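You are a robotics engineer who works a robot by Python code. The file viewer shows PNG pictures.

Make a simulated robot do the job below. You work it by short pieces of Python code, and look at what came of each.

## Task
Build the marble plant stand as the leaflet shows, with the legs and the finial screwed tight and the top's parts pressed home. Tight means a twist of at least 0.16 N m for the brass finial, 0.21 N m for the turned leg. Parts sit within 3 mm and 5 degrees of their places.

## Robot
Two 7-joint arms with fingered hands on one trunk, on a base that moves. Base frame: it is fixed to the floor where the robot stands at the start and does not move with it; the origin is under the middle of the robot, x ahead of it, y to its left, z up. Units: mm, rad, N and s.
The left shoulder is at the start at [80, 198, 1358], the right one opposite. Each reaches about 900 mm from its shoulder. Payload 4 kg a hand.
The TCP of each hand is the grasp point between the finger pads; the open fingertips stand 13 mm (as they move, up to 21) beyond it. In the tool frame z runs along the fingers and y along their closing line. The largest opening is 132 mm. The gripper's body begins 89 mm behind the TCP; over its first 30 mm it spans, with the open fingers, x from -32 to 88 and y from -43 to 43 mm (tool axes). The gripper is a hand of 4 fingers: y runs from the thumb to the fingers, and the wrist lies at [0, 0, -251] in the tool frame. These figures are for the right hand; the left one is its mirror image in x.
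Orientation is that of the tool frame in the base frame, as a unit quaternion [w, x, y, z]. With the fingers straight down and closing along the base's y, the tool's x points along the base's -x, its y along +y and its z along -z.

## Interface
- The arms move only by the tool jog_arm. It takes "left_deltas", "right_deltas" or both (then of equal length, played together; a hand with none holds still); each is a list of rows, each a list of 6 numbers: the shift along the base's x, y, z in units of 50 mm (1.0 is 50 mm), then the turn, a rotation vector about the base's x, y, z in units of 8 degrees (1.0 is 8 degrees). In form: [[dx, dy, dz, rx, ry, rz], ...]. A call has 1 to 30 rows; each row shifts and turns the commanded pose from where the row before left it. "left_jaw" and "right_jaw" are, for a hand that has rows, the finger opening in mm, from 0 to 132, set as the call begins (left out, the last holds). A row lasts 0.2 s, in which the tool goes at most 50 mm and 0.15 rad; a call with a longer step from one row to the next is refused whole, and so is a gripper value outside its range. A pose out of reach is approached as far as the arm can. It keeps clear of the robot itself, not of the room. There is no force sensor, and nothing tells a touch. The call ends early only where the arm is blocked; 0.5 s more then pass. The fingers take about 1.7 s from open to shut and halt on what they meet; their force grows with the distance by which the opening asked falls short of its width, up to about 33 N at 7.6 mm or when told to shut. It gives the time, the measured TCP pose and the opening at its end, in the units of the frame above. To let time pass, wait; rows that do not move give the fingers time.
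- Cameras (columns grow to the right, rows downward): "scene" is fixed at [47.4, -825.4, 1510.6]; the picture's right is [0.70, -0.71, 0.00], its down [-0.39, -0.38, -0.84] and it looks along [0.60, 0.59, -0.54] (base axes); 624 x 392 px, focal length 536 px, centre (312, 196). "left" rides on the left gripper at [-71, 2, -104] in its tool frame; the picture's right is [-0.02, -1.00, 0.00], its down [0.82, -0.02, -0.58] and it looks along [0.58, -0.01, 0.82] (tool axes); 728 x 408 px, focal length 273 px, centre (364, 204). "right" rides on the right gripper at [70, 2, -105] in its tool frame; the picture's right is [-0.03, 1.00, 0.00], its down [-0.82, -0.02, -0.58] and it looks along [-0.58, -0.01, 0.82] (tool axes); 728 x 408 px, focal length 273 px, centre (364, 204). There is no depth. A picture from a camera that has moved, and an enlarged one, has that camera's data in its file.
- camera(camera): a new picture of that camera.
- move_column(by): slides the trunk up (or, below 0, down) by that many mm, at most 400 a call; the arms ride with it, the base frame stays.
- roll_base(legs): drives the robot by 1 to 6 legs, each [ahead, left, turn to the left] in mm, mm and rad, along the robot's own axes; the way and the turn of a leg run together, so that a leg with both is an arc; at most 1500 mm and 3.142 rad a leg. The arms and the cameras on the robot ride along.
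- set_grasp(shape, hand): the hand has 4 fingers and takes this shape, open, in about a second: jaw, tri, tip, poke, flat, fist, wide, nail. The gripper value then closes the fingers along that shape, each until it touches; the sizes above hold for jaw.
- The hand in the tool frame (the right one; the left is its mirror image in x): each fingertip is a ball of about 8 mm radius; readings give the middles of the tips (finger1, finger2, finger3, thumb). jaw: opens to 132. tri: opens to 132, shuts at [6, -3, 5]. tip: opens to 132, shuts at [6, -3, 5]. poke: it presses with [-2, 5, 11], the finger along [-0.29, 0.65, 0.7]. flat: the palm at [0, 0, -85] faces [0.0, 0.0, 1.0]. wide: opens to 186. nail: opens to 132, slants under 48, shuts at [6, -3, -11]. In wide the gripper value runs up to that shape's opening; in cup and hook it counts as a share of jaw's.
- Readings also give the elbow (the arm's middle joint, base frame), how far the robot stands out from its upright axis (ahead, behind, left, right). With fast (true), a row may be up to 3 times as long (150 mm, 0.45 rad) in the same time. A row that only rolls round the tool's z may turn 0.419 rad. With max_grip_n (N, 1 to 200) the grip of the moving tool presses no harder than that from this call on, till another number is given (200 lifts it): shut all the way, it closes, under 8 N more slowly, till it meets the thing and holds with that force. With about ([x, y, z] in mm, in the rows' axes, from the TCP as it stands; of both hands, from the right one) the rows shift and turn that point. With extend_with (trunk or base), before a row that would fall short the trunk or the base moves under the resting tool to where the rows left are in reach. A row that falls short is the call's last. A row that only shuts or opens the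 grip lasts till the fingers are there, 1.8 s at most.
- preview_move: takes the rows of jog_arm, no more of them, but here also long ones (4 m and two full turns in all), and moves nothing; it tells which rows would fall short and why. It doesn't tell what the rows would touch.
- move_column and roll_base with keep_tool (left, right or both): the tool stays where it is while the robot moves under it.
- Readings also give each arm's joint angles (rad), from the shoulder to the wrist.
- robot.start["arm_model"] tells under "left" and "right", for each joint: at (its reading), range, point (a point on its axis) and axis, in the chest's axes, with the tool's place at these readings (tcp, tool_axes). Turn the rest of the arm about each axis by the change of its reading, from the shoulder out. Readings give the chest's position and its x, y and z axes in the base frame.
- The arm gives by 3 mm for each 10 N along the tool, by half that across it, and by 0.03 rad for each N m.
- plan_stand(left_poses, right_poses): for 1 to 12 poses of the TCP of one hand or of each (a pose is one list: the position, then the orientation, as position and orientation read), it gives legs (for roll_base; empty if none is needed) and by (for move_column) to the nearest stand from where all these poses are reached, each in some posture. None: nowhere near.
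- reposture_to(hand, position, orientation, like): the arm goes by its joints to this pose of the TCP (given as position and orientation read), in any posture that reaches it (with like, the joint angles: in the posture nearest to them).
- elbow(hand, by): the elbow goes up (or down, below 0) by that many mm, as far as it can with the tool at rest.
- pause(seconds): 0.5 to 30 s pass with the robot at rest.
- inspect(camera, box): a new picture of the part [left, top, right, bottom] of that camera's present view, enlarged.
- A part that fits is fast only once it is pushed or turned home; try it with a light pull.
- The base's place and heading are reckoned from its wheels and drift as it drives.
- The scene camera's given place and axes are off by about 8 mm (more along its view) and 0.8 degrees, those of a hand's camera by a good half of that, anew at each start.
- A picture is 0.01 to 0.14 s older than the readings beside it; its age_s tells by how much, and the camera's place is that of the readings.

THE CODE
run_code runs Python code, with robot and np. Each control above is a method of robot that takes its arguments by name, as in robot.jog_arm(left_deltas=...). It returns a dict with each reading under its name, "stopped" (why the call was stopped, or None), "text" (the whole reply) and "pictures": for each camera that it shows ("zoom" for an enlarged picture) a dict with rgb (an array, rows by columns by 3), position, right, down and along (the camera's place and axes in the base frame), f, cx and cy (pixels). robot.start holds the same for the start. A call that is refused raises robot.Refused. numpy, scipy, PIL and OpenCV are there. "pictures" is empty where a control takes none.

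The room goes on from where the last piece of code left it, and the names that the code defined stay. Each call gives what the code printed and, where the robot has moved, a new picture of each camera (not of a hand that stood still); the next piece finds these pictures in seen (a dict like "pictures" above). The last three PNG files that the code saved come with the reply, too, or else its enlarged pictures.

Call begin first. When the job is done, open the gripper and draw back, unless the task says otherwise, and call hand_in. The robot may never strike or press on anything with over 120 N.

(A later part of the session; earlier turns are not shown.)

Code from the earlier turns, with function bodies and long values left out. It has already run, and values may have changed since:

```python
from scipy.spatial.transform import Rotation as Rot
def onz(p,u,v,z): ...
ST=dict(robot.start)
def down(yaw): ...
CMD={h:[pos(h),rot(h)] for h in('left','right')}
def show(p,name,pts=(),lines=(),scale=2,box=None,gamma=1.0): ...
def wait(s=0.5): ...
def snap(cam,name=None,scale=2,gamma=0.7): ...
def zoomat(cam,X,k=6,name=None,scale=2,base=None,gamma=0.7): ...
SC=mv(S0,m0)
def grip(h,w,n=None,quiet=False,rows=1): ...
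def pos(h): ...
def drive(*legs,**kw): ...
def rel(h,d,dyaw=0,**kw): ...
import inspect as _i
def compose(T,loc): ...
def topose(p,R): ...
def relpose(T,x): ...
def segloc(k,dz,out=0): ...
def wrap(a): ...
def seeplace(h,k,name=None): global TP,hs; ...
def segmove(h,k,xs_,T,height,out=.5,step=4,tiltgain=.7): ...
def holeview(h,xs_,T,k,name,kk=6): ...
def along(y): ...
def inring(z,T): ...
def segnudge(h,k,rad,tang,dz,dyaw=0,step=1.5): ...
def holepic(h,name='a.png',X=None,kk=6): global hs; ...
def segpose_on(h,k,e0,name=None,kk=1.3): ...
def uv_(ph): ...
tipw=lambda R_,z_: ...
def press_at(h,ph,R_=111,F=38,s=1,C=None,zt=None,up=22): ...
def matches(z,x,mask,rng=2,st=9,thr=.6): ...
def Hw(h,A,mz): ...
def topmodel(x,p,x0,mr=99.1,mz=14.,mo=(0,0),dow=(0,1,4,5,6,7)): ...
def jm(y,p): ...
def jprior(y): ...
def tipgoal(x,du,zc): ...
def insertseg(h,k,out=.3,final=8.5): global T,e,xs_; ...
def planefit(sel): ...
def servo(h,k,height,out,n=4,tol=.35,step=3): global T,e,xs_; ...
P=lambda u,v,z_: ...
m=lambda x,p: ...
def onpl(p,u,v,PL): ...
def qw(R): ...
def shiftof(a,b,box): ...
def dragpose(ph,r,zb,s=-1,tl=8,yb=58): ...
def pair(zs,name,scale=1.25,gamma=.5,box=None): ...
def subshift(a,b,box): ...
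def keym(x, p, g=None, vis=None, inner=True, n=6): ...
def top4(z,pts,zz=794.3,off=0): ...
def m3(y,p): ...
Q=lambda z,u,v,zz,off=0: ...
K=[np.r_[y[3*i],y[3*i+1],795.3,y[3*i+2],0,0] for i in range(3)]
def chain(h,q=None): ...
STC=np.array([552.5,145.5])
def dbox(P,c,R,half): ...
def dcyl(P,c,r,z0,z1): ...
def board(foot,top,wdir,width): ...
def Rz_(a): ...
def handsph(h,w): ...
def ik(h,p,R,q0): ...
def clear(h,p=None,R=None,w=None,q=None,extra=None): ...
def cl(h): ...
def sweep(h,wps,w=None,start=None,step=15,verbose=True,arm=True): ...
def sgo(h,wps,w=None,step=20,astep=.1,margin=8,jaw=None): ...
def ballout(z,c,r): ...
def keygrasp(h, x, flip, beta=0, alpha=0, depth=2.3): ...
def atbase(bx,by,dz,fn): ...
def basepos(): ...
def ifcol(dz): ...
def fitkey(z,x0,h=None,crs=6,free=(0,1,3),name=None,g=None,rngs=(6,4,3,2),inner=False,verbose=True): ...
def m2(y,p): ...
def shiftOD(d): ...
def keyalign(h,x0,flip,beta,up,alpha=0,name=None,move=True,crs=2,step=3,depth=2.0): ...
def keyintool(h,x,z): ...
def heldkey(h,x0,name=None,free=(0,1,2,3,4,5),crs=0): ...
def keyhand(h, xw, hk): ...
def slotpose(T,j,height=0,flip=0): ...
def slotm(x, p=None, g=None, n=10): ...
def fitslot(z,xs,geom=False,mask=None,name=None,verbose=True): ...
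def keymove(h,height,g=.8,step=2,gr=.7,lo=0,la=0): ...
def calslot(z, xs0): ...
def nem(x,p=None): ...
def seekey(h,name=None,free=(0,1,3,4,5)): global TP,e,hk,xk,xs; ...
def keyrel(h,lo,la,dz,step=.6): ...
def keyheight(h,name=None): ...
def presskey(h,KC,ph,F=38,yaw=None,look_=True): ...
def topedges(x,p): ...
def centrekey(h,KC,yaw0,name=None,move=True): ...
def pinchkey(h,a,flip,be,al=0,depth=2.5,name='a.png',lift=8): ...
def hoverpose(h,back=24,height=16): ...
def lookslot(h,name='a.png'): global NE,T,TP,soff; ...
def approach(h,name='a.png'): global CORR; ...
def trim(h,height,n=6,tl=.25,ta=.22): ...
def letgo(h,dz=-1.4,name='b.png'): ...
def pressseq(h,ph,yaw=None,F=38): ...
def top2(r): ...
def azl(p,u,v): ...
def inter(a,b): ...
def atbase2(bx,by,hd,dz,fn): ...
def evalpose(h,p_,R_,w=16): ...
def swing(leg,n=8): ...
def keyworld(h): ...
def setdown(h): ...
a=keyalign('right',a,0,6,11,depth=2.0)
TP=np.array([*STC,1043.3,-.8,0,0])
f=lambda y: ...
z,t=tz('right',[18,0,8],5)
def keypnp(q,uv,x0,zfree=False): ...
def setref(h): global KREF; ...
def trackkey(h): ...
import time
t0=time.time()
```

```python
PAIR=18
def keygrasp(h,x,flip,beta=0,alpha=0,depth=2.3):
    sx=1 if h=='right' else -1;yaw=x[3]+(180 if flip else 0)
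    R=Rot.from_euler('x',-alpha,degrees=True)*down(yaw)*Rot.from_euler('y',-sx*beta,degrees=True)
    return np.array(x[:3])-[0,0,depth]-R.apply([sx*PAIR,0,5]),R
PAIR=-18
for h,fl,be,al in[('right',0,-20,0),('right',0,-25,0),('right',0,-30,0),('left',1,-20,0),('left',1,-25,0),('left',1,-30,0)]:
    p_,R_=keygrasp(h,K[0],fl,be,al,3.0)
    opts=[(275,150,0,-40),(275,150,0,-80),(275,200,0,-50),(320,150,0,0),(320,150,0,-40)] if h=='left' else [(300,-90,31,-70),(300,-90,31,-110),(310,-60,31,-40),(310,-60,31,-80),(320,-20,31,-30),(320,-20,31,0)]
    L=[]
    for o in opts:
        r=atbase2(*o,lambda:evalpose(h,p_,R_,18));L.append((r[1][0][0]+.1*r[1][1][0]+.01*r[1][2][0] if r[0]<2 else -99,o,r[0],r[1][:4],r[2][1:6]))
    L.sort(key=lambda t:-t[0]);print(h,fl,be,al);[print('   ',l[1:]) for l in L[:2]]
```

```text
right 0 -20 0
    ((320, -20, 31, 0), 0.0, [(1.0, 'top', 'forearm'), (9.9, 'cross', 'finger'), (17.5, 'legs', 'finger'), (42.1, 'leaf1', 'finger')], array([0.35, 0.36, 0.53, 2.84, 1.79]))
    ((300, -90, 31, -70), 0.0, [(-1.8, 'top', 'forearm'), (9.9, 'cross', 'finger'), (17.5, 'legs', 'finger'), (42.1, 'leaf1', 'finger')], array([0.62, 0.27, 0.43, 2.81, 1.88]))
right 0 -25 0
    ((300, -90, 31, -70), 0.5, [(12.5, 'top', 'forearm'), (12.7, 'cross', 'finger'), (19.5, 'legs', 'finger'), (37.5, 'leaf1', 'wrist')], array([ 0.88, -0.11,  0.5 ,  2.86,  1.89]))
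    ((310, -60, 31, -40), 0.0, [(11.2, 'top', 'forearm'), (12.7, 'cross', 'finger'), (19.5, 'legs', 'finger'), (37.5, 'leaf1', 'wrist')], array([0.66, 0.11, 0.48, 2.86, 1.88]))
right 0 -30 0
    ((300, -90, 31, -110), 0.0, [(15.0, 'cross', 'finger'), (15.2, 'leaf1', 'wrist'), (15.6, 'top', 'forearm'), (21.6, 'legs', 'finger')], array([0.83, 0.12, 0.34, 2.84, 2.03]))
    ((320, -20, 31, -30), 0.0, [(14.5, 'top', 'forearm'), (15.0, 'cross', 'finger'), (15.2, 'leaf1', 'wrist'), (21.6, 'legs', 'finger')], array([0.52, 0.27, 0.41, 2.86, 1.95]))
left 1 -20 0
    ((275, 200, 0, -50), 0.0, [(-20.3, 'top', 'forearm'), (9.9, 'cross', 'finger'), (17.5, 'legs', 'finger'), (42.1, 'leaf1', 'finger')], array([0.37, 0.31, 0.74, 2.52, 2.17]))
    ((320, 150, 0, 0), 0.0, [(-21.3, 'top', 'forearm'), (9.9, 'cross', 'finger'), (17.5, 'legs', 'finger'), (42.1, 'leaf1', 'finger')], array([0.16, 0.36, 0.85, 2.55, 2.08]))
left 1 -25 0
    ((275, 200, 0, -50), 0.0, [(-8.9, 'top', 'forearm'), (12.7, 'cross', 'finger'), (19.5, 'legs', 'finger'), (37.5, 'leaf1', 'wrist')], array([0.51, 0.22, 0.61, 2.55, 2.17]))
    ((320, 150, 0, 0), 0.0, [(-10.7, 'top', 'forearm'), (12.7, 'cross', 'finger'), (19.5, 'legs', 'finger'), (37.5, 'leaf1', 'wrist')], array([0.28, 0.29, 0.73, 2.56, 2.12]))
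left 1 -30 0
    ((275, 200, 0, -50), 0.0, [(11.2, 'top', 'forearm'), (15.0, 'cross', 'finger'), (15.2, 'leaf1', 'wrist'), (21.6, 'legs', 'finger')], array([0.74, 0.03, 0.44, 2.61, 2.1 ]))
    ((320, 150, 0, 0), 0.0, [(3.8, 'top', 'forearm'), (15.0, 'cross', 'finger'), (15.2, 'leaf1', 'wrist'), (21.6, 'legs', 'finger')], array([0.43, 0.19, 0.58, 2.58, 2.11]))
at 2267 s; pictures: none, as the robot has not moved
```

```python
for be,al in[(-26,0),(-26,3)]:
    p_,R_=keygrasp('left',K[0],1,be,al,3.0)
    for o in[(290,170,0,0),(305,170,0,0),(280,200,0,-15),(300,200,0,0),(315,200,0,0),(300,225,0,0),(255,200,0,-50),(250,225,-15,0)]:
        r=atbase2(*o,lambda:evalpose('left',p_,R_,18));print(be,al,o,r[0],r[1][:4],r[2][1:7])
```

```text
-26 0 (290, 170, 0, 0) 0.0 [(10.1, 'top', 'forearm'), (13.1, 'cross', 'finger'), (19.9, 'legs', 'finger'), (33.0, 'leaf1', 'wrist')] [0.56 0.11 0.5  2.66 1.95 1.26]
-26 0 (305, 170, 0, 0) 0.0 [(4.1, 'top', 'forearm'), (13.1, 'cross', 'finger'), (19.9, 'legs', 'finger'), (33.0, 'leaf1', 'wrist')] [0.44 0.19 0.59 2.62 2.03 1.23]
-26 0 (280, 200, 0, -15) 0.0 [(13.1, 'cross', 'finger'), (17.4, 'top', 'forearm'), (19.9, 'legs', 'finger'), (33.0, 'leaf1', 'wrist')] [0.69 0.03 0.44 2.69 1.92 1.31]
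-26 0 (300, 200, 0, 0) 0.0 [(13.1, 'cross', 'finger'), (18.2, 'top', 'forearm'), (19.9, 'legs', 'finger'), (33.0, 'leaf1', 'wrist')] [0.58 0.1  0.49 2.7  1.93 1.33]
-26 0 (315, 200, 0, 0) 0.0 [(13.1, 'cross', 'finger'), (13.1, 'top', 'forearm'), (19.9, 'legs', 'finger'), (33.0, 'leaf1', 'wrist')] [0.46 0.19 0.57 2.66 2.   1.31]
-26 0 (300, 225, 0, 0) 0.1 [(13.1, 'cross', 'finger'), (19.9, 'legs', 'finger'), (31.8, 'top', 'forearm'), (33.0, 'leaf1', 'wrist')] [ 0.72 -0.02  0.4   2.76  1.83  1.4 ]
-26 0 (255, 200, 0, -50) 0.0 [(5.1, 'top', 'forearm'), (13.1, 'cross', 'finger'), (19.9, 'legs', 'finger'), (33.0, 'leaf1', 'wrist')] [0.73 0.05 0.45 2.62 2.04 1.25]
-26 0 (250, 225, -15, 0) 0.0 [(13.1, 'cross', 'finger'), (17.9, 'top', 'forearm'), (19.9, 'legs', 'finger'), (33.0, 'leaf1', 'wrist')] [0.59 0.09 0.48 2.69 1.93 1.32]
-26 3 (290, 170, 0, 0) 0.0 [(11.6, 'top', 'forearm'), (14.0, 'cross', 'finger'), (20.6, 'legs', 'finger'), (32.1, 'leaf1', 'wrist')] [0.52 0.14 0.52 2.69 1.96 1.21]
-26 3 (305, 170, 0, 0) 0.0 [(5.9, 'top', 'forearm'), (14.0, 'cross', 'finger'), (20.6, 'legs', 'finger'), (32.1, 'leaf1', 'wrist')] [0.41 0.22 0.6  2.66 2.03 1.19]
-26 3 (280, 200, 0, -15) 0.0 [(14.0, 'cross', 'finger'), (18.1, 'top', 'forearm'), (20.6, 'legs', 'finger'), (32.1, 'leaf1', 'wrist')] [0.63 0.08 0.46 2.72 1.94 1.27]
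-26 3 (300, 200, 0, 0) 0.0 [(14.0, 'cross', 'finger'), (19.8, 'top', 'forearm'), (20.6, 'legs', 'finger'), (32.1, 'leaf1', 'wrist')] [0.53 0.14 0.51 2.73 1.94 1.28]
-26 3 (315, 200, 0, 0) 0.0 [(14.0, 'cross', 'finger'), (15.5, 'top', 'forearm'), (20.6, 'legs', 'finger'), (32.1, 'leaf1', 'wrist')] [0.42 0.22 0.59 2.7  2.   1.27]
-26 3 (300, 225, 0, 0) 0.0 [(14.0, 'cross', 'finger'), (20.6, 'legs', 'finger'), (31.4, 'top', 'forearm'), (32.1, 'leaf1', 'wrist')] [0.64 0.05 0.44 2.78 1.85 1.35]
-26 3 (255, 200, 0, -50) 0.0 [(5.4, 'top', 'forearm'), (14.0, 'cross', 'finger'), (20.6, 'legs', 'finger'), (32.1, 'leaf1', 'wrist')] [0.68 0.1  0.48 2.65 2.05 1.21]
-26 3 (250, 225, -15, 0) 0.0 [(14.0, 'cross', 'finger'), (19.5, 'top', 'forearm'), (20.6, 'legs', 'finger'), (32.1, 'leaf1', 'wrist')] [0.54 0.13 0.51 2.72 1.93 1.28]
at 2267 s; pictures: none, as the robot has not moved
```

```python
sgo('right',[(CMD['right'][0]+[0,0,18],CMD['right'][1]),((560,40,1105),down(0)),((720,-120,1090),down(0)),((770,-265,1075),down(10))],step=25,margin=8)
sgo('left',[((420,340,1108),down(211)),((497,235,1112),down(211))],step=25,margin=20)
b,hd=basepos();print(b,hd,ST['chest position'])
if swing([0,0,-np.radians(hd)])>25: drive([0,0,-np.radians(hd)])
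b,hd=basepos();print(b,hd)
if swing([0,215-b[1],0])>25: drive([0,215-b[1],0])
print(basepos());cl('left');cl('right');print(pos('left'),pos('right'))
```

```text
sweep [(20.1, 'top', 'finger', [419.0, 148.0, 1093.0]), (68.1, 'legs', 'finger', [419.0, 148.0, 1093.0]), (181.7, 'leaf2', 'finger', [770.0, -265.0, 1075.0])] ikerr 0.0
every row is in reach
right pos [ 770.57 -265.73 1076.1 ] err [ 0.57 -0.73  1.1 ] rerr [ 0.08  0.35 -0.01] w 18.9 q [ 0.5  -0.31  1.55  0.72  2.09  2.58  0.39]
right clear [(181.7, 'leaf2', 'finger'), (217.1, 'wall', 'wrist'), (239.3, 'swbox', 'finger'), (268.8, 'top', 'elbow')]
sweep [(38.2, 'top', 'finger', [471.0, 270.0, 1111.0]), (87.5, 'lwall', 'finger', [337.0, 409.0, 1097.0]), (90.7, 'legs', 'finger', [488.0, 247.0, 1112.0])] ikerr 2.5
every row is in reach
left pos [ 495.54  234.18 1109.2 ] err [-1.46 -0.82 -2.8 ] rerr [ 0.03 -0.11  0.06] w 20.0 q [-0.07 -0.43  1.66  0.84  1.83  2.88  0.32]
left clear [(36.7, 'top', 'finger'), (88.8, 'legs', 'finger'), (270.0, 'lwall', 'finger'), (284.1, 'cross', 'finger')]
[ 181.54 -157.55    0.  ] 31.409276218909888 [192.3, -162.9, 1423.9]
swing {'left': (36.7, 'top', 'finger'), 'right': (178.6, 'leaf2', 'finger')}
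None [186.4, -164.1, -0.024] [190.8, -164.2, 1423.1] [525.0, 275.0, 275.0, 461.0]
[ 182.2  -155.34    0.  ] -0.44717719036388615
swing {'left': (37.5, 'top', 'finger'), 'right': (150.0, 'top', 'elbow')}
None [194.0, 208.7, -0.015] [197.0, 209.0, 1423.5] [525.0, 275.0, 275.0, 461.0]
(array([183.76, 217.53,   0.  ]), np.float64(0.06848482525385484))
left clear [(39.7, 'lwall', 'j3'), (101.4, 'top', 'finger'), (139.5, 'legs', 'finger'), (237.6, 'leaf1', 'finger')]
right clear [(148.8, 'top', 'elbow'), (171.2, 'legs', 'finger'), (239.1, 'swbox', 'finger'), (252.4, 'mblock', 'finger')]
[ 654.04  389.37 1108.6 ] [ 629.04 -178.61 1073.2 ]
at 2283 s; pictures: scene, right, left
```

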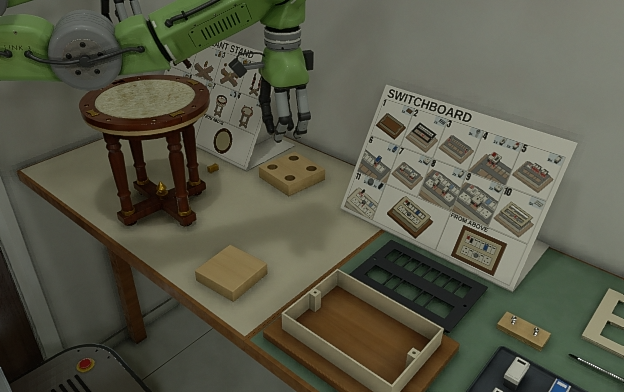

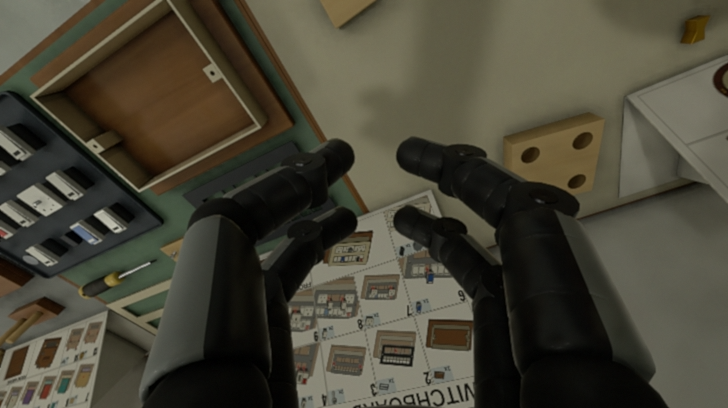

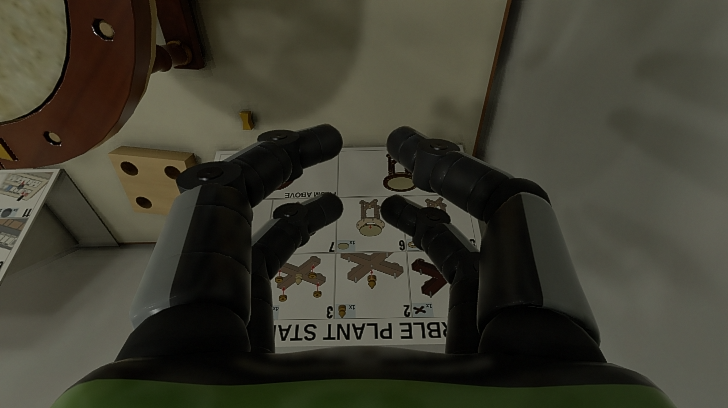

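```python
z1=zoomat('left',K[0][:3]+[0,0,-5],3.5);b_=fitkey(z1,K[0],'left',14,name='b.png');print(b_-K[0])
z2=zoomat('right',K[0][:3]+[0,0,-5],3);b2=fitkey(z2,K[0],'right',14);print(b2-K[0])
shiftOD(b_-K[0]);b,hd=basepos();print(b)
if swing([297-b[0],217-b[1],0])>25: drive([297-b[0],217-b[1],0])
print(basepos());cl('left');cl('right');print(pos('left'),pos('right'),ST['chest position'])
```

```text
fit [734.13 205.63  -0.47] n 80 med 0.23
[-2.5   3.77  0.   -0.89  0.    0.  ]
fit [732.28 206.19  -3.24] n 71 med 0.3
[-4.34  4.34  0.   -3.66  0.    0.  ]
[186.26 213.76   0.  ]
swing {'left': (43.9, 'lwall', 'j3'), 'right': (125.6, 'top', 'elbow')}
None [309.2, 212.1, -0.016] [310.0, 210.1, 1423.7] [526.0, 275.0, 275.0, 461.0]
(array([301.39, 219.02,   0.  ]), np.float64(0.01118904574077247))
left clear [(46.0, 'lwall', 'j3'), (136.9, 'leaf1', 'finger'), (156.7, 'top', 'finger'), (172.8, 'wall', 'wrist')]
right clear [(125.5, 'top', 'elbow'), (174.8, 'legs', 'elbow'), (193.3, 'leaf2', 'finger'), (238.9, 'wall', 'wrist')]
[ 769.44  386.33 1108.3 ] [ 742.94 -181.58 1071.  ] [310.0, 210.1, 1423.7]
at 2285 s; pictures: scene, right, left, b.png
```

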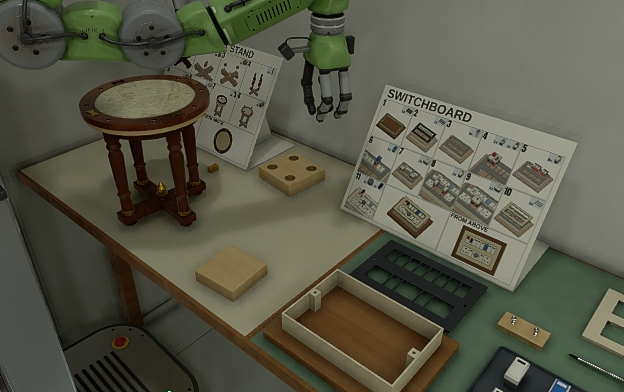

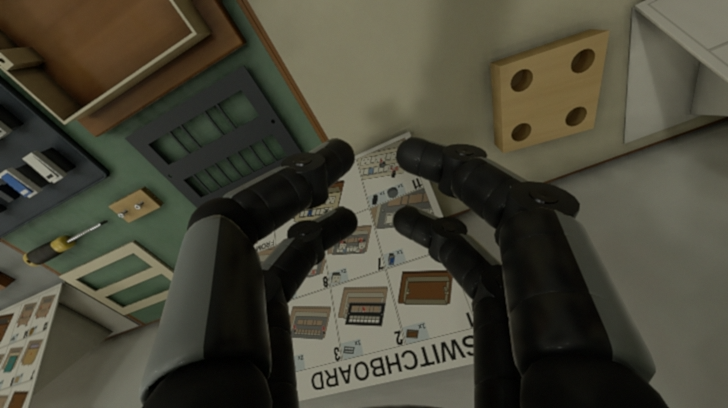

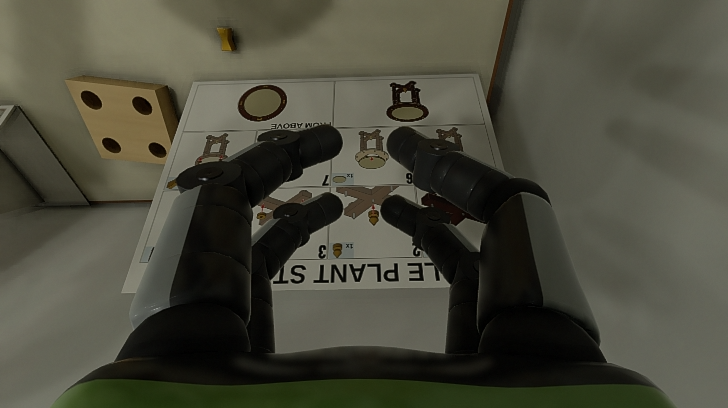

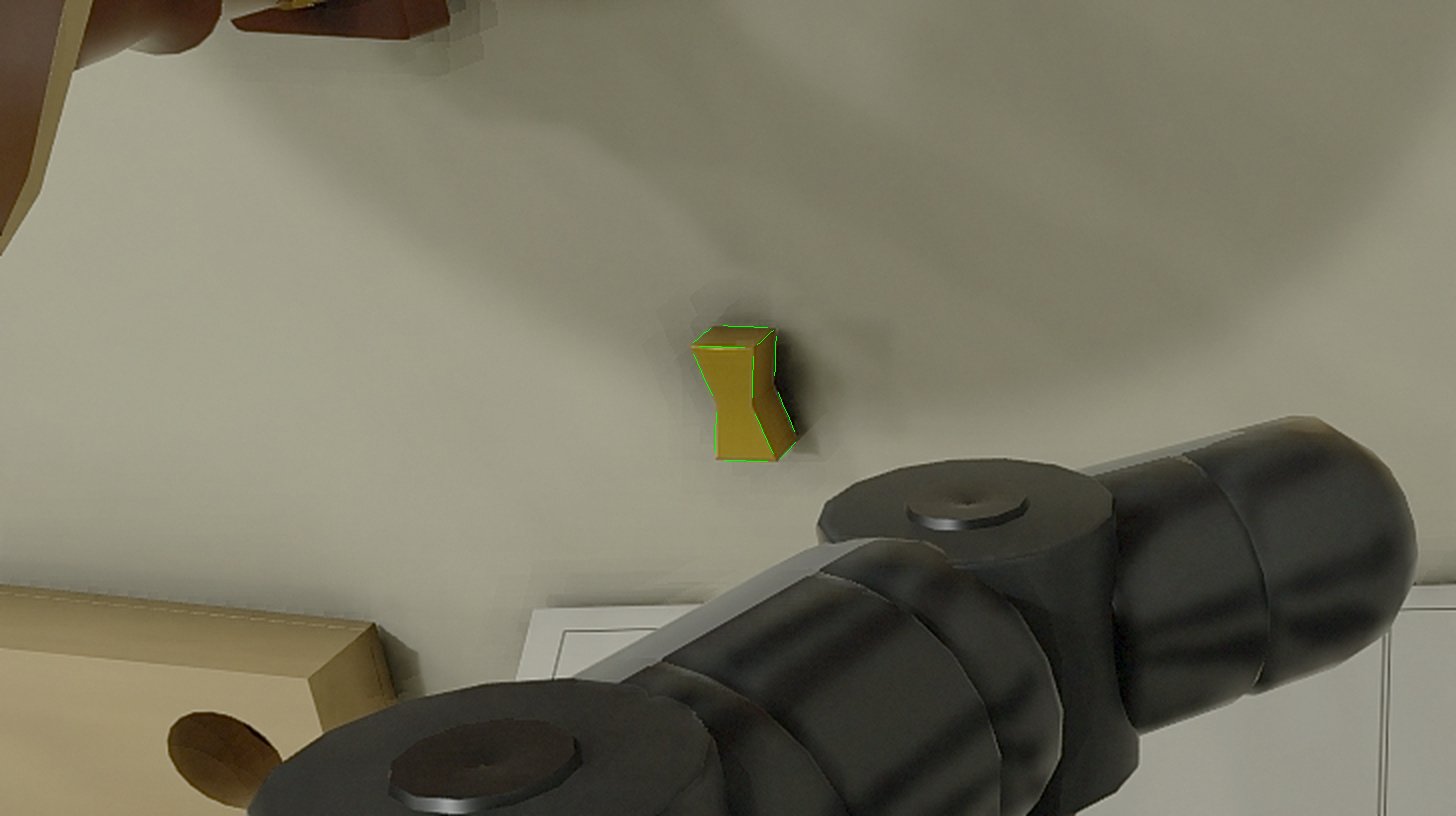

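```python
p_,R_=keygrasp('left',K[0],1,-26,0,3.0);print(p_)
R1=keygrasp('left',K[0],1,-14,0,3.0)[1]
wps=[((765,370,1000),R1),((740,330,885),R_),((732,265,850),R_)]
sweep('left',[(np.array(a_,float),b_) for a_,b_ in wps]+[(p_+[4,5,28],R_),(p_,R_)],18)
sgo('left',wps,step=20,margin=15,jaw=18);wait(.6);print(ST['chest position'])
z=zoomat('left',K[0][:3]+[0,0,-5],3);a=fitkey(z,K[0],'left',8,name='a.png');print(a-K[0])
```

```text
[722.64 201.75 804.68]
sweep [(13.1, 'cross', 'finger', [723.0, 202.0, 805.0]), (17.5, 'top', 'forearm', [723.0, 202.0, 805.0]), (19.9, 'legs', 'finger', [723.0, 202.0, 805.0])] ikerr 0.1
sweep [(42.9, 'leaf1', 'wrist', [732.0, 265.0, 850.0]), (44.3, 'top', 'forearm', [732.0, 265.0, 850.0]), (46.3, 'lwall', 'j3', [769.0, 384.0, 1095.0])] ikerr 0.0
every row is in reach
left pos [731.   265.29 851.8 ] err [-1.    0.29  1.8 ] rerr [ 0.18 -0.23 -0.24] w 18.2 q [-0.31  0.28  0.51  0.56  2.48  2.23  1.09]
left clear [(45.7, 'leaf1', 'wrist'), (51.5, 'top', 'cam'), (68.2, 'legs', 'finger'), (72.3, 'lwall', 'j3')]
[309.6, 209.9, 1432.4]
Traceback (most recent call last):
  File "code353", line 6, in <module>
    z=zoomat('left',K[0][:3]+[0,0,-5],3);a=fitkey(z,K[0],'left',8,name='a.png');print(a-K[0])
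                                           ~~~~~~^^^^^^^^^^^^^^^^^^^^^^^^^^^^^^
  File "code300", line 6, in fitkey
    x=full(edgefit(lambda y,p:keym(full(y),p,g,vis=xv,n=10,inner=inner),xv[free],[z],rngs=rngs,thr=1.0,masks=mk,verbose=verbose))
           ~~~~~~~^^^^^^^^^^^^^^^^^^^^^^^^^^^^^^^^^^^^^^^^^^^^^^^^^^^^^^^^^^^^^^^^^^^^^^^^^^^^^^^^^^^^^^^^^^^^^^^^^^^^^^^^^^^^^^
  File "code23", line 34, in edgefit
    s=least_squares(f,x,loss='cauchy',f_scale=max(0.4,rng/6));x=s.x
  File "code23", line 32, in f
    r=np.concatenate([((proj(views[vi],M[vi][ci][k])-e)*nv).sum(1) for vi,ci,k,e,nv in data])
ValueError: need at least one array to concatenate
at 2290 s; pictures: scene, left, 3529_zoom.png
```

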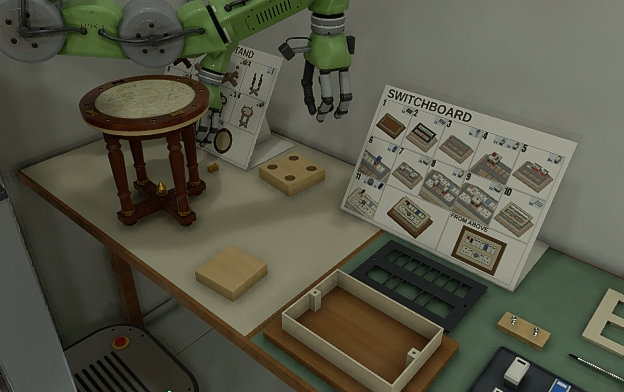

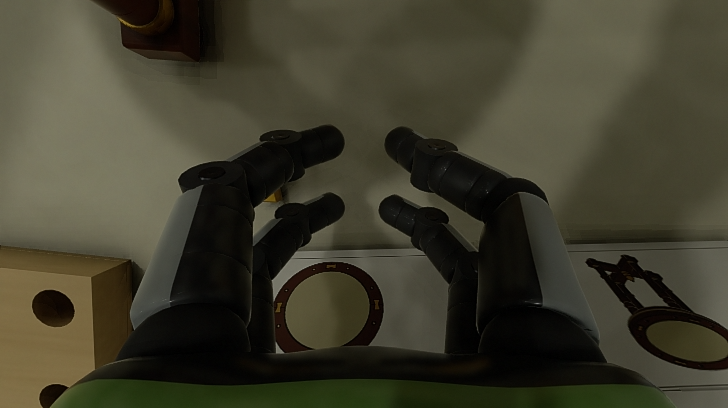

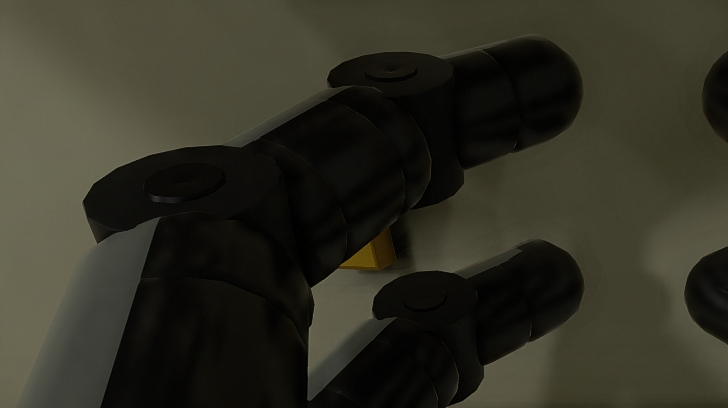

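```python
c=onz(z,378,270,795.3);print(c,K[0][:3]+[13,7,0])
sgo('left',[(p_+[6,25,40],R_),(p_+[5,2,30],R_)],step=10,margin=12);wait(.6)
z=zoomat('left',K[0][:3]+[0,0,-5],3.5);a=fitkey(z,K[0],'left',6,name='a.png');print(a-K[0]);a2=fitkey(z,a,'left',0,free=(0,1,2,3));print(a2)
```

```text
[751.15 206.31 795.3 ] [749.62 208.85 795.3 ]
sweep [(25.2, 'legs', 'finger', [728.0, 204.0, 835.0]), (32.5, 'cross', 'finger', [728.0, 204.0, 835.0]), (33.1, 'top', 'forearm', [728.0, 204.0, 835.0])] ikerr 0.1
every row is in reach
left pos [726.87 205.31 834.8 ] err [-0.77  1.56  0.12] rerr [ 0.18 -0.12 -0.24] w 18.2 q [-0.43  0.48  0.29  0.5   2.62  2.07  1.29]
left clear [(25.2, 'legs', 'finger'), (31.7, 'top', 'forearm'), (33.0, 'cross', 'finger'), (44.3, 'leaf1', 'wrist')]
fit [737.08 199.22  -0.69] n 71 med 0.34
[ 0.46 -2.63  0.   -1.11  0.    0.  ]
fit [737.23 199.2  794.17  -0.67] n 76 med 0.31
[737.23 199.2  794.17  -0.67   0.     0.  ]
at 2293 s; pictures: scene, left, a.png
```

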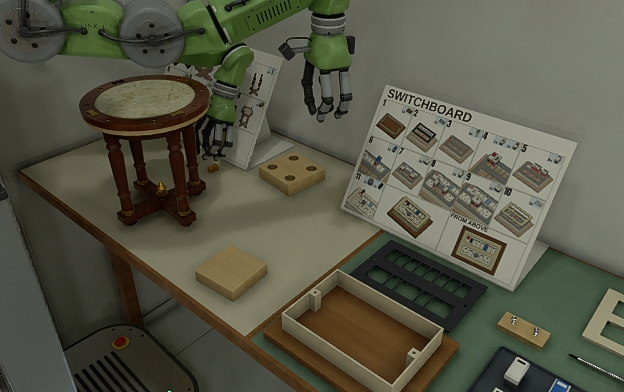

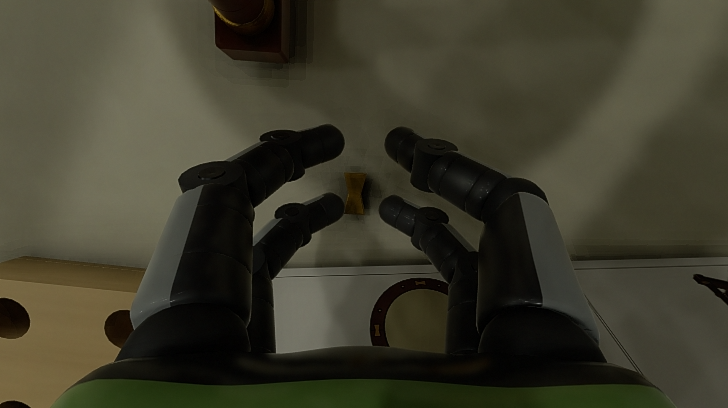

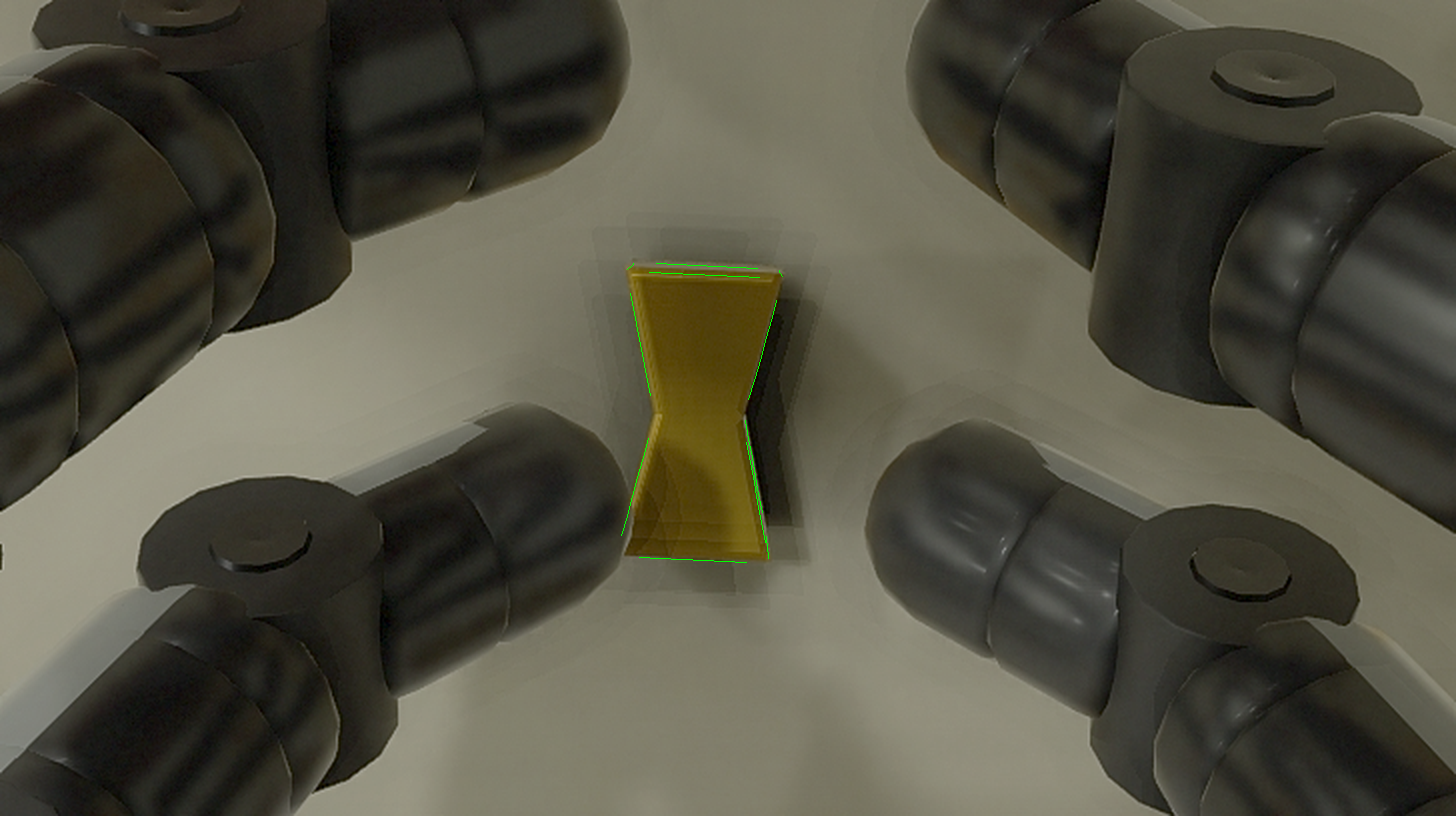

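```python
shiftOD(a-K[0]);a=K[0].copy();a[3]=-.6
exec(_i.getsource(heldkey).replace("[18 if h=='right' else -18,0,8]","[PAIR if h=='right' else -PAIR,0,8]"))
a=keyalign('left',a,1,-26,13,depth=3.0);cl('left')
a=keyalign('left',a,1,-26,3.5,depth=3.0);cl('left')
a=keyalign('left',a,1,-26,0,depth=3.2,step=1.5);cl('left')
a=keyalign('left',a,1,-26,0,depth=3.2,move=False,name='a.png')
z=zoomat('scene',K[0][:3]+[0,0,5],6,None,base=SC);show(z,'b.png',gamma=.6)
```

```text
key [736.48 201.83 795.3   -0.86] in tool [27.04  4.65 32.45] rot err [-0.1   0.19 -1.04]
left clear [(16.0, 'cross', 'finger'), (18.4, 'legs', 'finger'), (26.0, 'top', 'forearm'), (40.3, 'leaf1', 'wrist')]
key [737.56 202.54 795.3   -0.35] in tool [23.35 -0.74 13.8 ] rot err [ 0.02  0.18 -0.02]
left clear [(14.5, 'cross', 'finger'), (21.0, 'legs', 'finger'), (27.7, 'top', 'forearm'), (33.9, 'leaf1', 'wrist')]
key [737.45 204.2  795.3   -0.26] in tool [17.27  0.25  5.72] rot err [-0.1   0.14  0.04]
left clear [(11.5, 'cross', 'finger'), (18.9, 'legs', 'finger'), (26.5, 'top', 'forearm'), (33.8, 'leaf1', 'wrist')]
key [736.41 202.74 795.3   -0.21] in tool [16.29 -0.26  2.3 ] rot err [0.09 0.15 0.07]
at 2299 s; pictures: scene, left, a.png, b.png
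```

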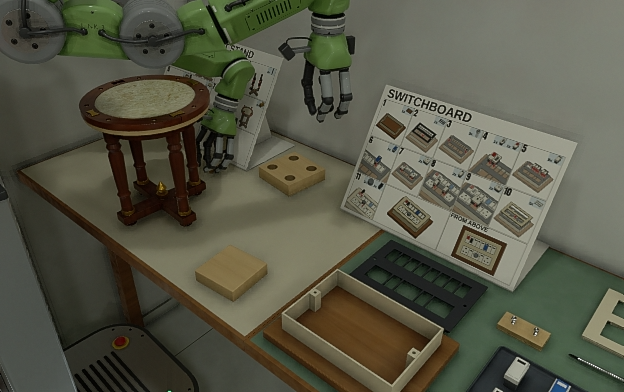

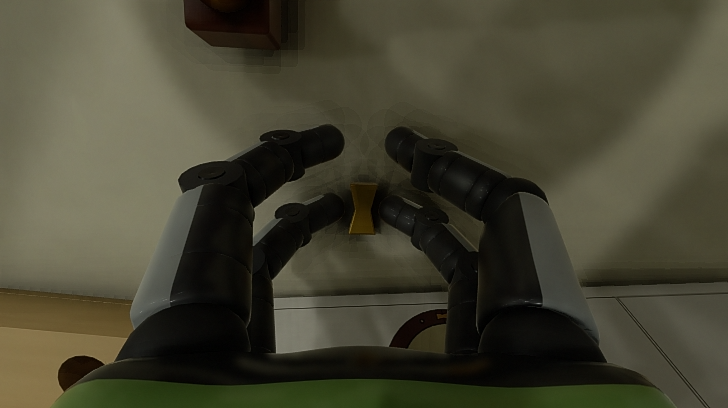

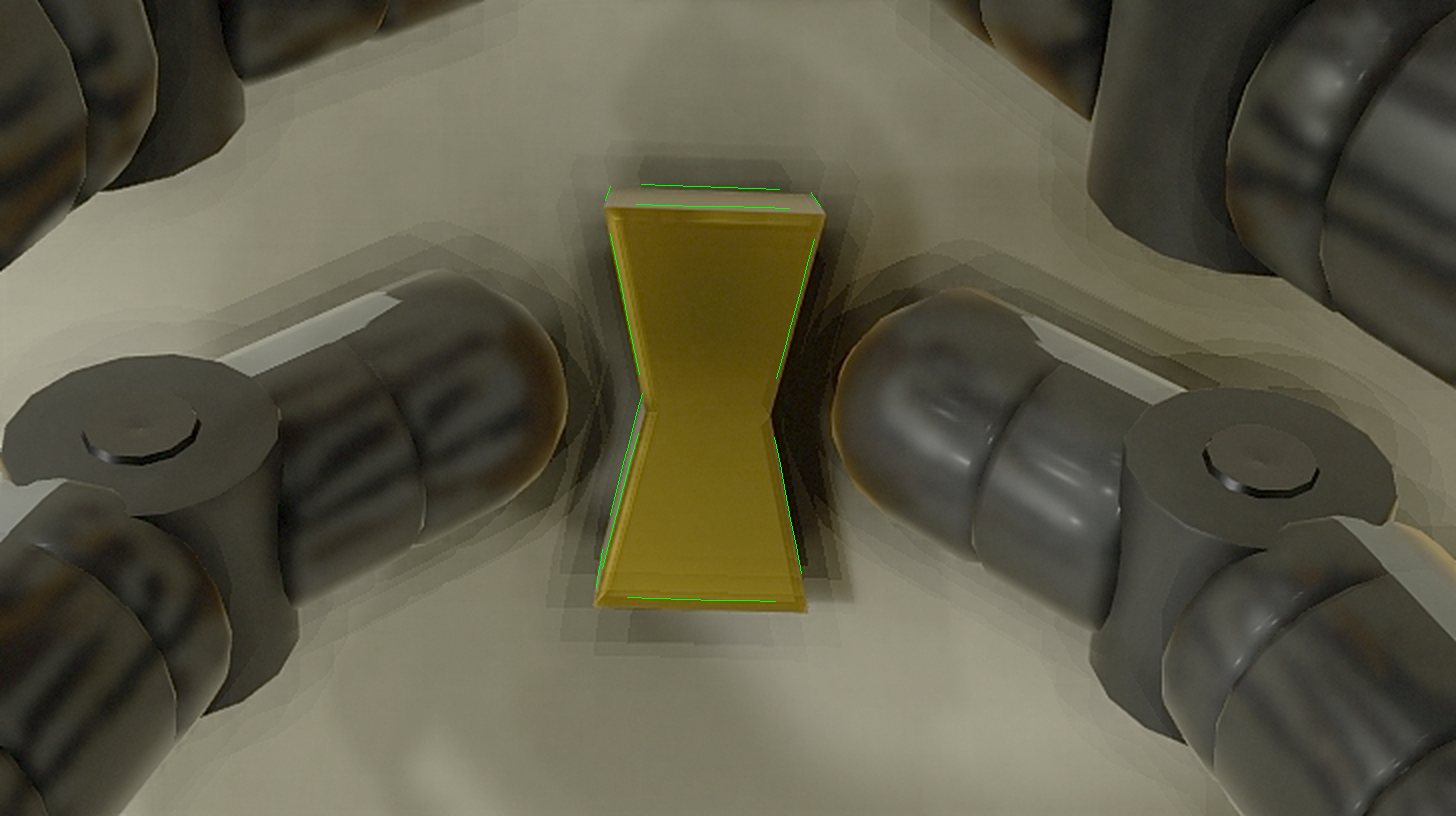

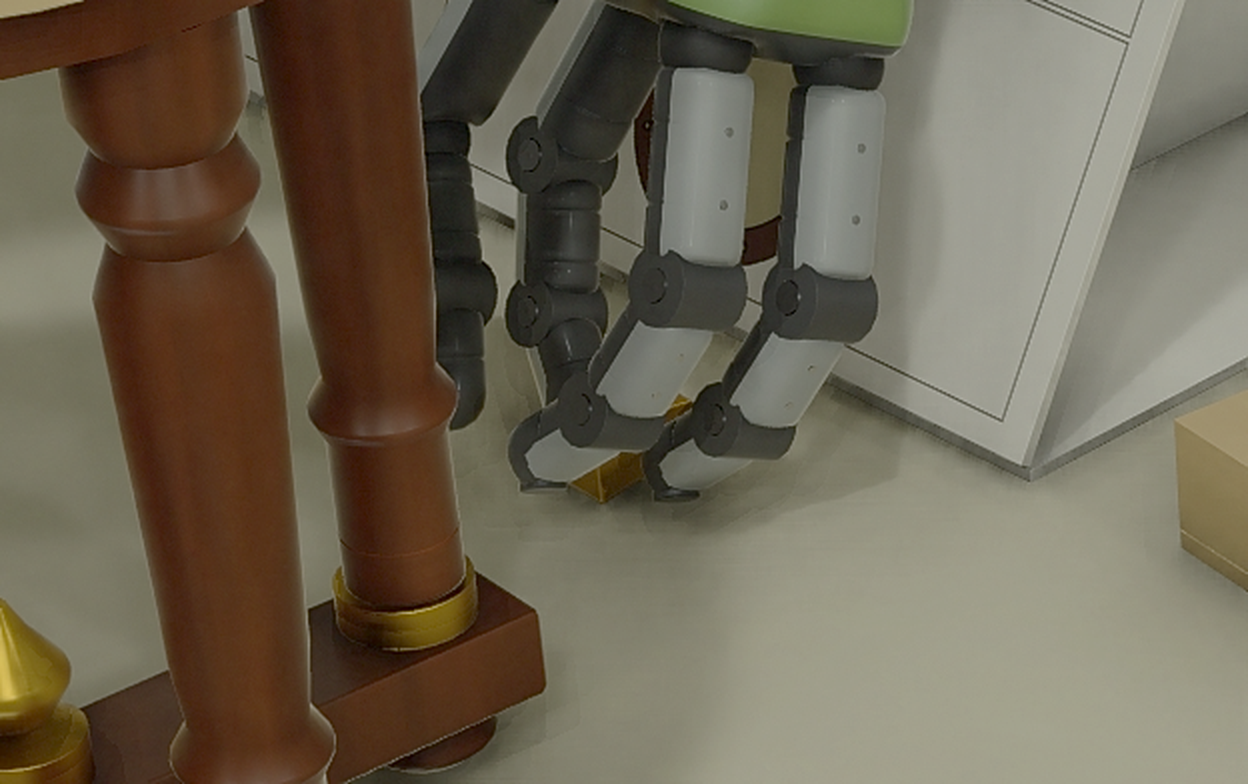

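```python
z=snap('left');hk=keyintool('left',a,z);print(hk)
grip('left',0,n=6,quiet=True);wait(1.8);print(ST['left_fingertips'])
h1,z=heldkey('left',hk,None,free=(0,1,3),crs=2);print('on table',h1.round(2))
rel('left',[0,0,8],step=2,quiet=True);wait(1)
h2,z=heldkey('left',h1,'a.png',free=(0,1,3));print('lifted',h2.round(2));hk=h2
z=zoomat('scene',K[0][:3]+[0,0,5],6,None,base=SC);show(z,'b.png',gamma=.6);cl('left')
```

```text
[ -16.29   -0.26   -2.3  -179.91   -0.09   25.85]
[[-17.8, 6.2, 4.5], [17.8, 9.1, 5.0], [18.6, -10.4, 5.0], [-18.0, -6.4, 4.4]]
on table [ -16.76   -0.64   -2.3  -180.     -0.09   25.85]
lifted [ -16.77   -0.64   -2.3  -180.05   -0.09   25.85]
left clear [(17.9, 'cross', 'finger'), (24.0, 'legs', 'finger'), (26.1, 'top', 'forearm'), (36.0, 'leaf1', 'wrist')]
at 2304 s; pictures: scene, left, a.png, b.png
```

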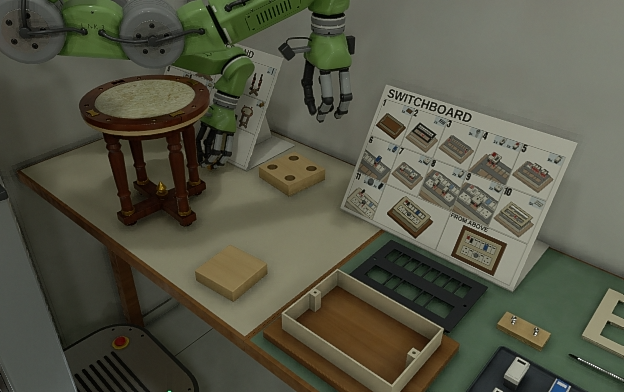

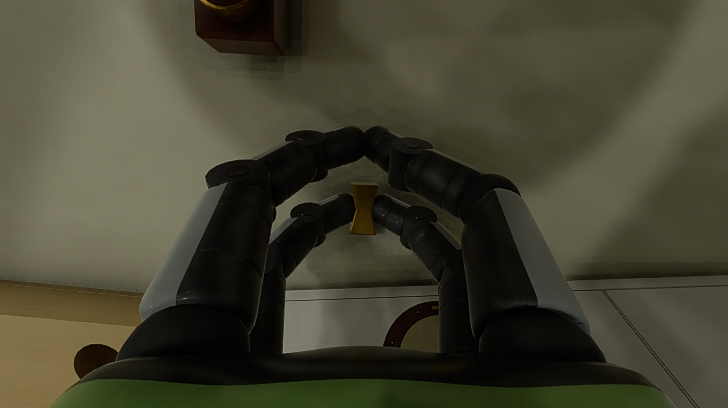

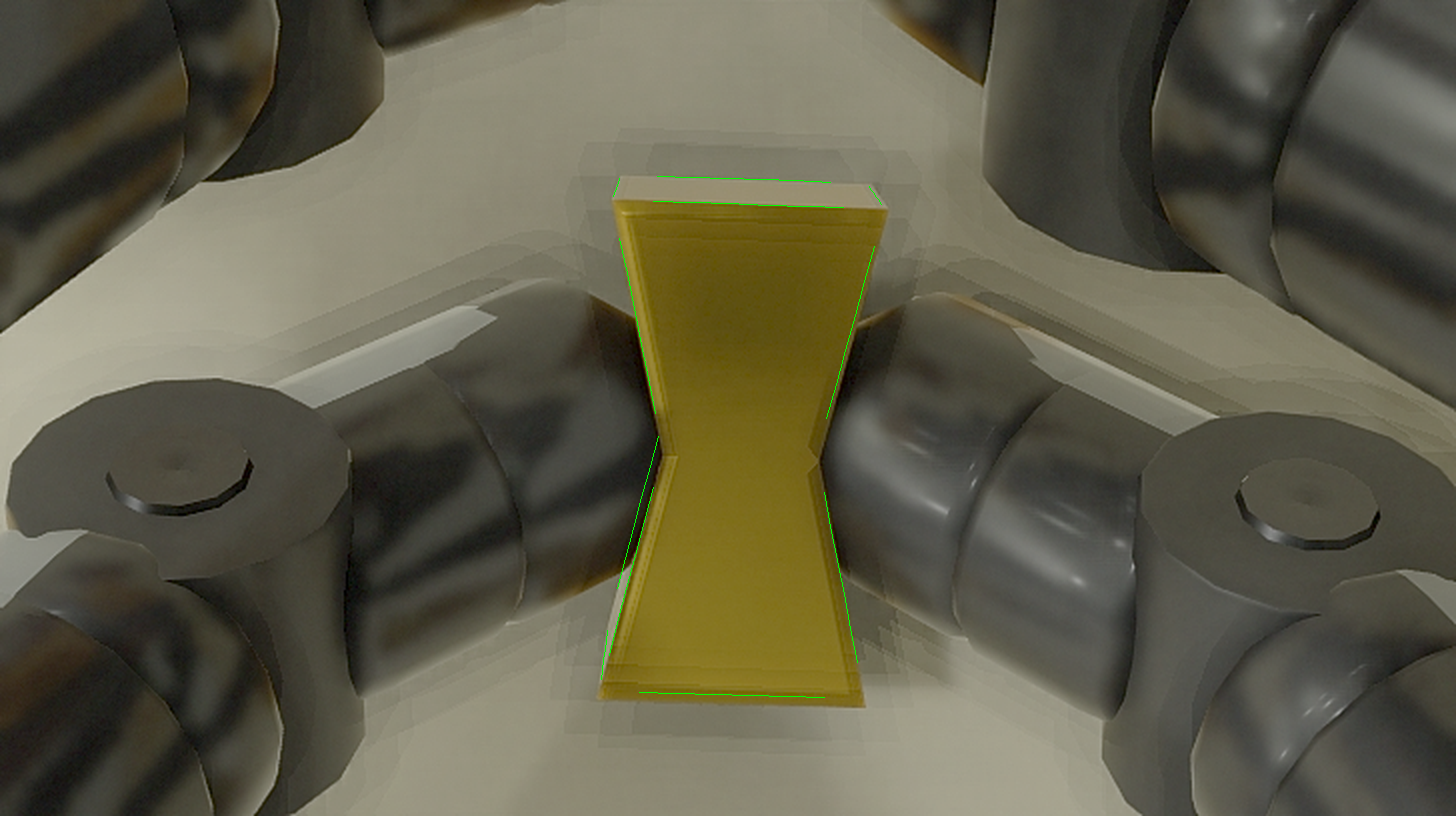

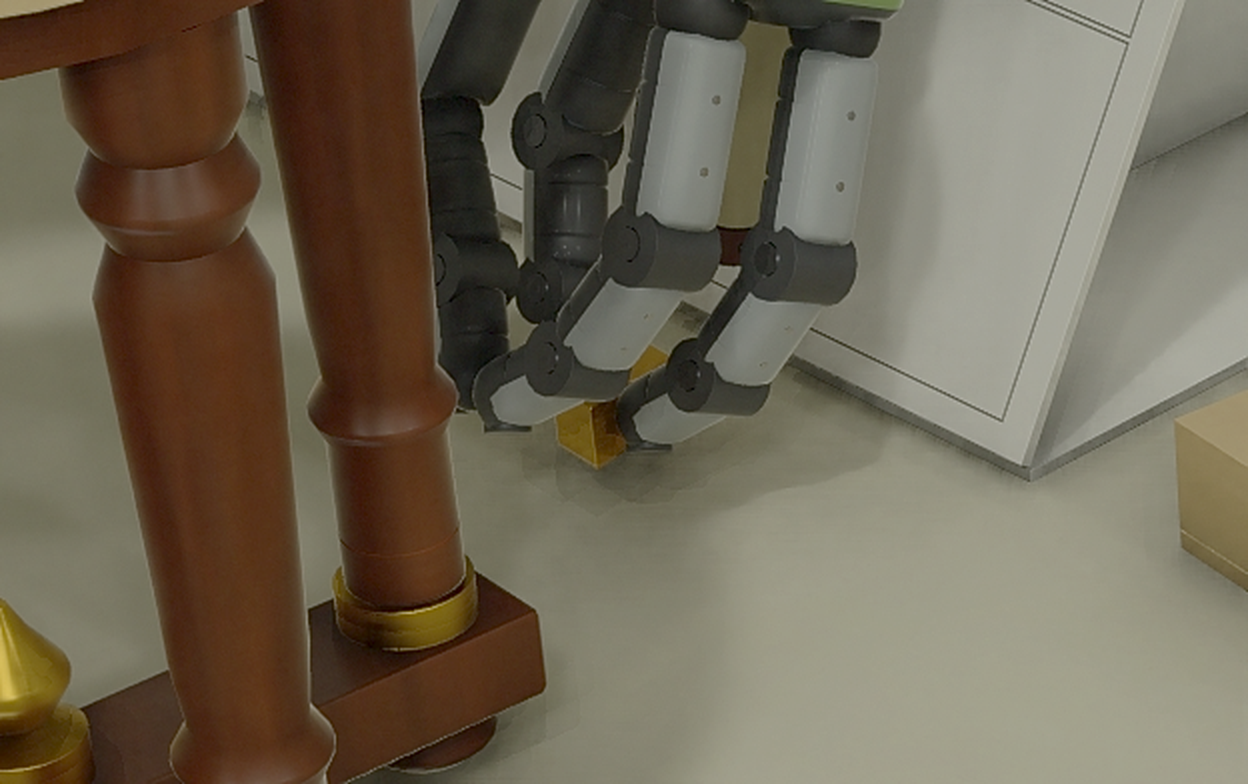

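```python
R_=CMD['left'][1];p0=CMD['left'][0]
p_,R2=keyhand('left',np.array([700,400,795.3+12,0,0,0]),hk);print(p_)
sgo('left',[(p0+[2,10,12],R_),((715,290,830),R_),(p_+[0,0,8],R2),(p_,R2)],w=8,step=15,margin=12);wait(.6)
hk,_=heldkey('left',hk,'a.png',free=(0,1,3));print(hk,keyworld('left'))
```

```text
[685.91 399.36 816.69]
sweep [(23.4, 'cross', 'finger', [724.0, 209.0, 817.0]), (26.7, 'legs', 'finger', [724.0, 209.0, 817.0]), (29.3, 'top', 'forearm', [724.0, 209.0, 817.0])] ikerr 0.1
every row is in reach
left pos [684.52 398.29 816.4 ] err [-1.39 -1.06 -0.29] rerr [-0.12  0.39 -0.03] w 1.5 q [-0.04 -0.02  0.67  0.67  2.37  2.22  0.82]
left clear [(50.6, 'lwall', 'j3'), (58.9, 'leaf1', 'wrist'), (87.6, 'top', 'elbow'), (112.2, 'legs', 'forearm')]
[ -16.8    -0.66   -2.3  -180.04   -0.09   25.85] [698.51 398.91 807.26  -0.16  -0.03   0.16]
at 2308 s; pictures: scene, left, a.png
```

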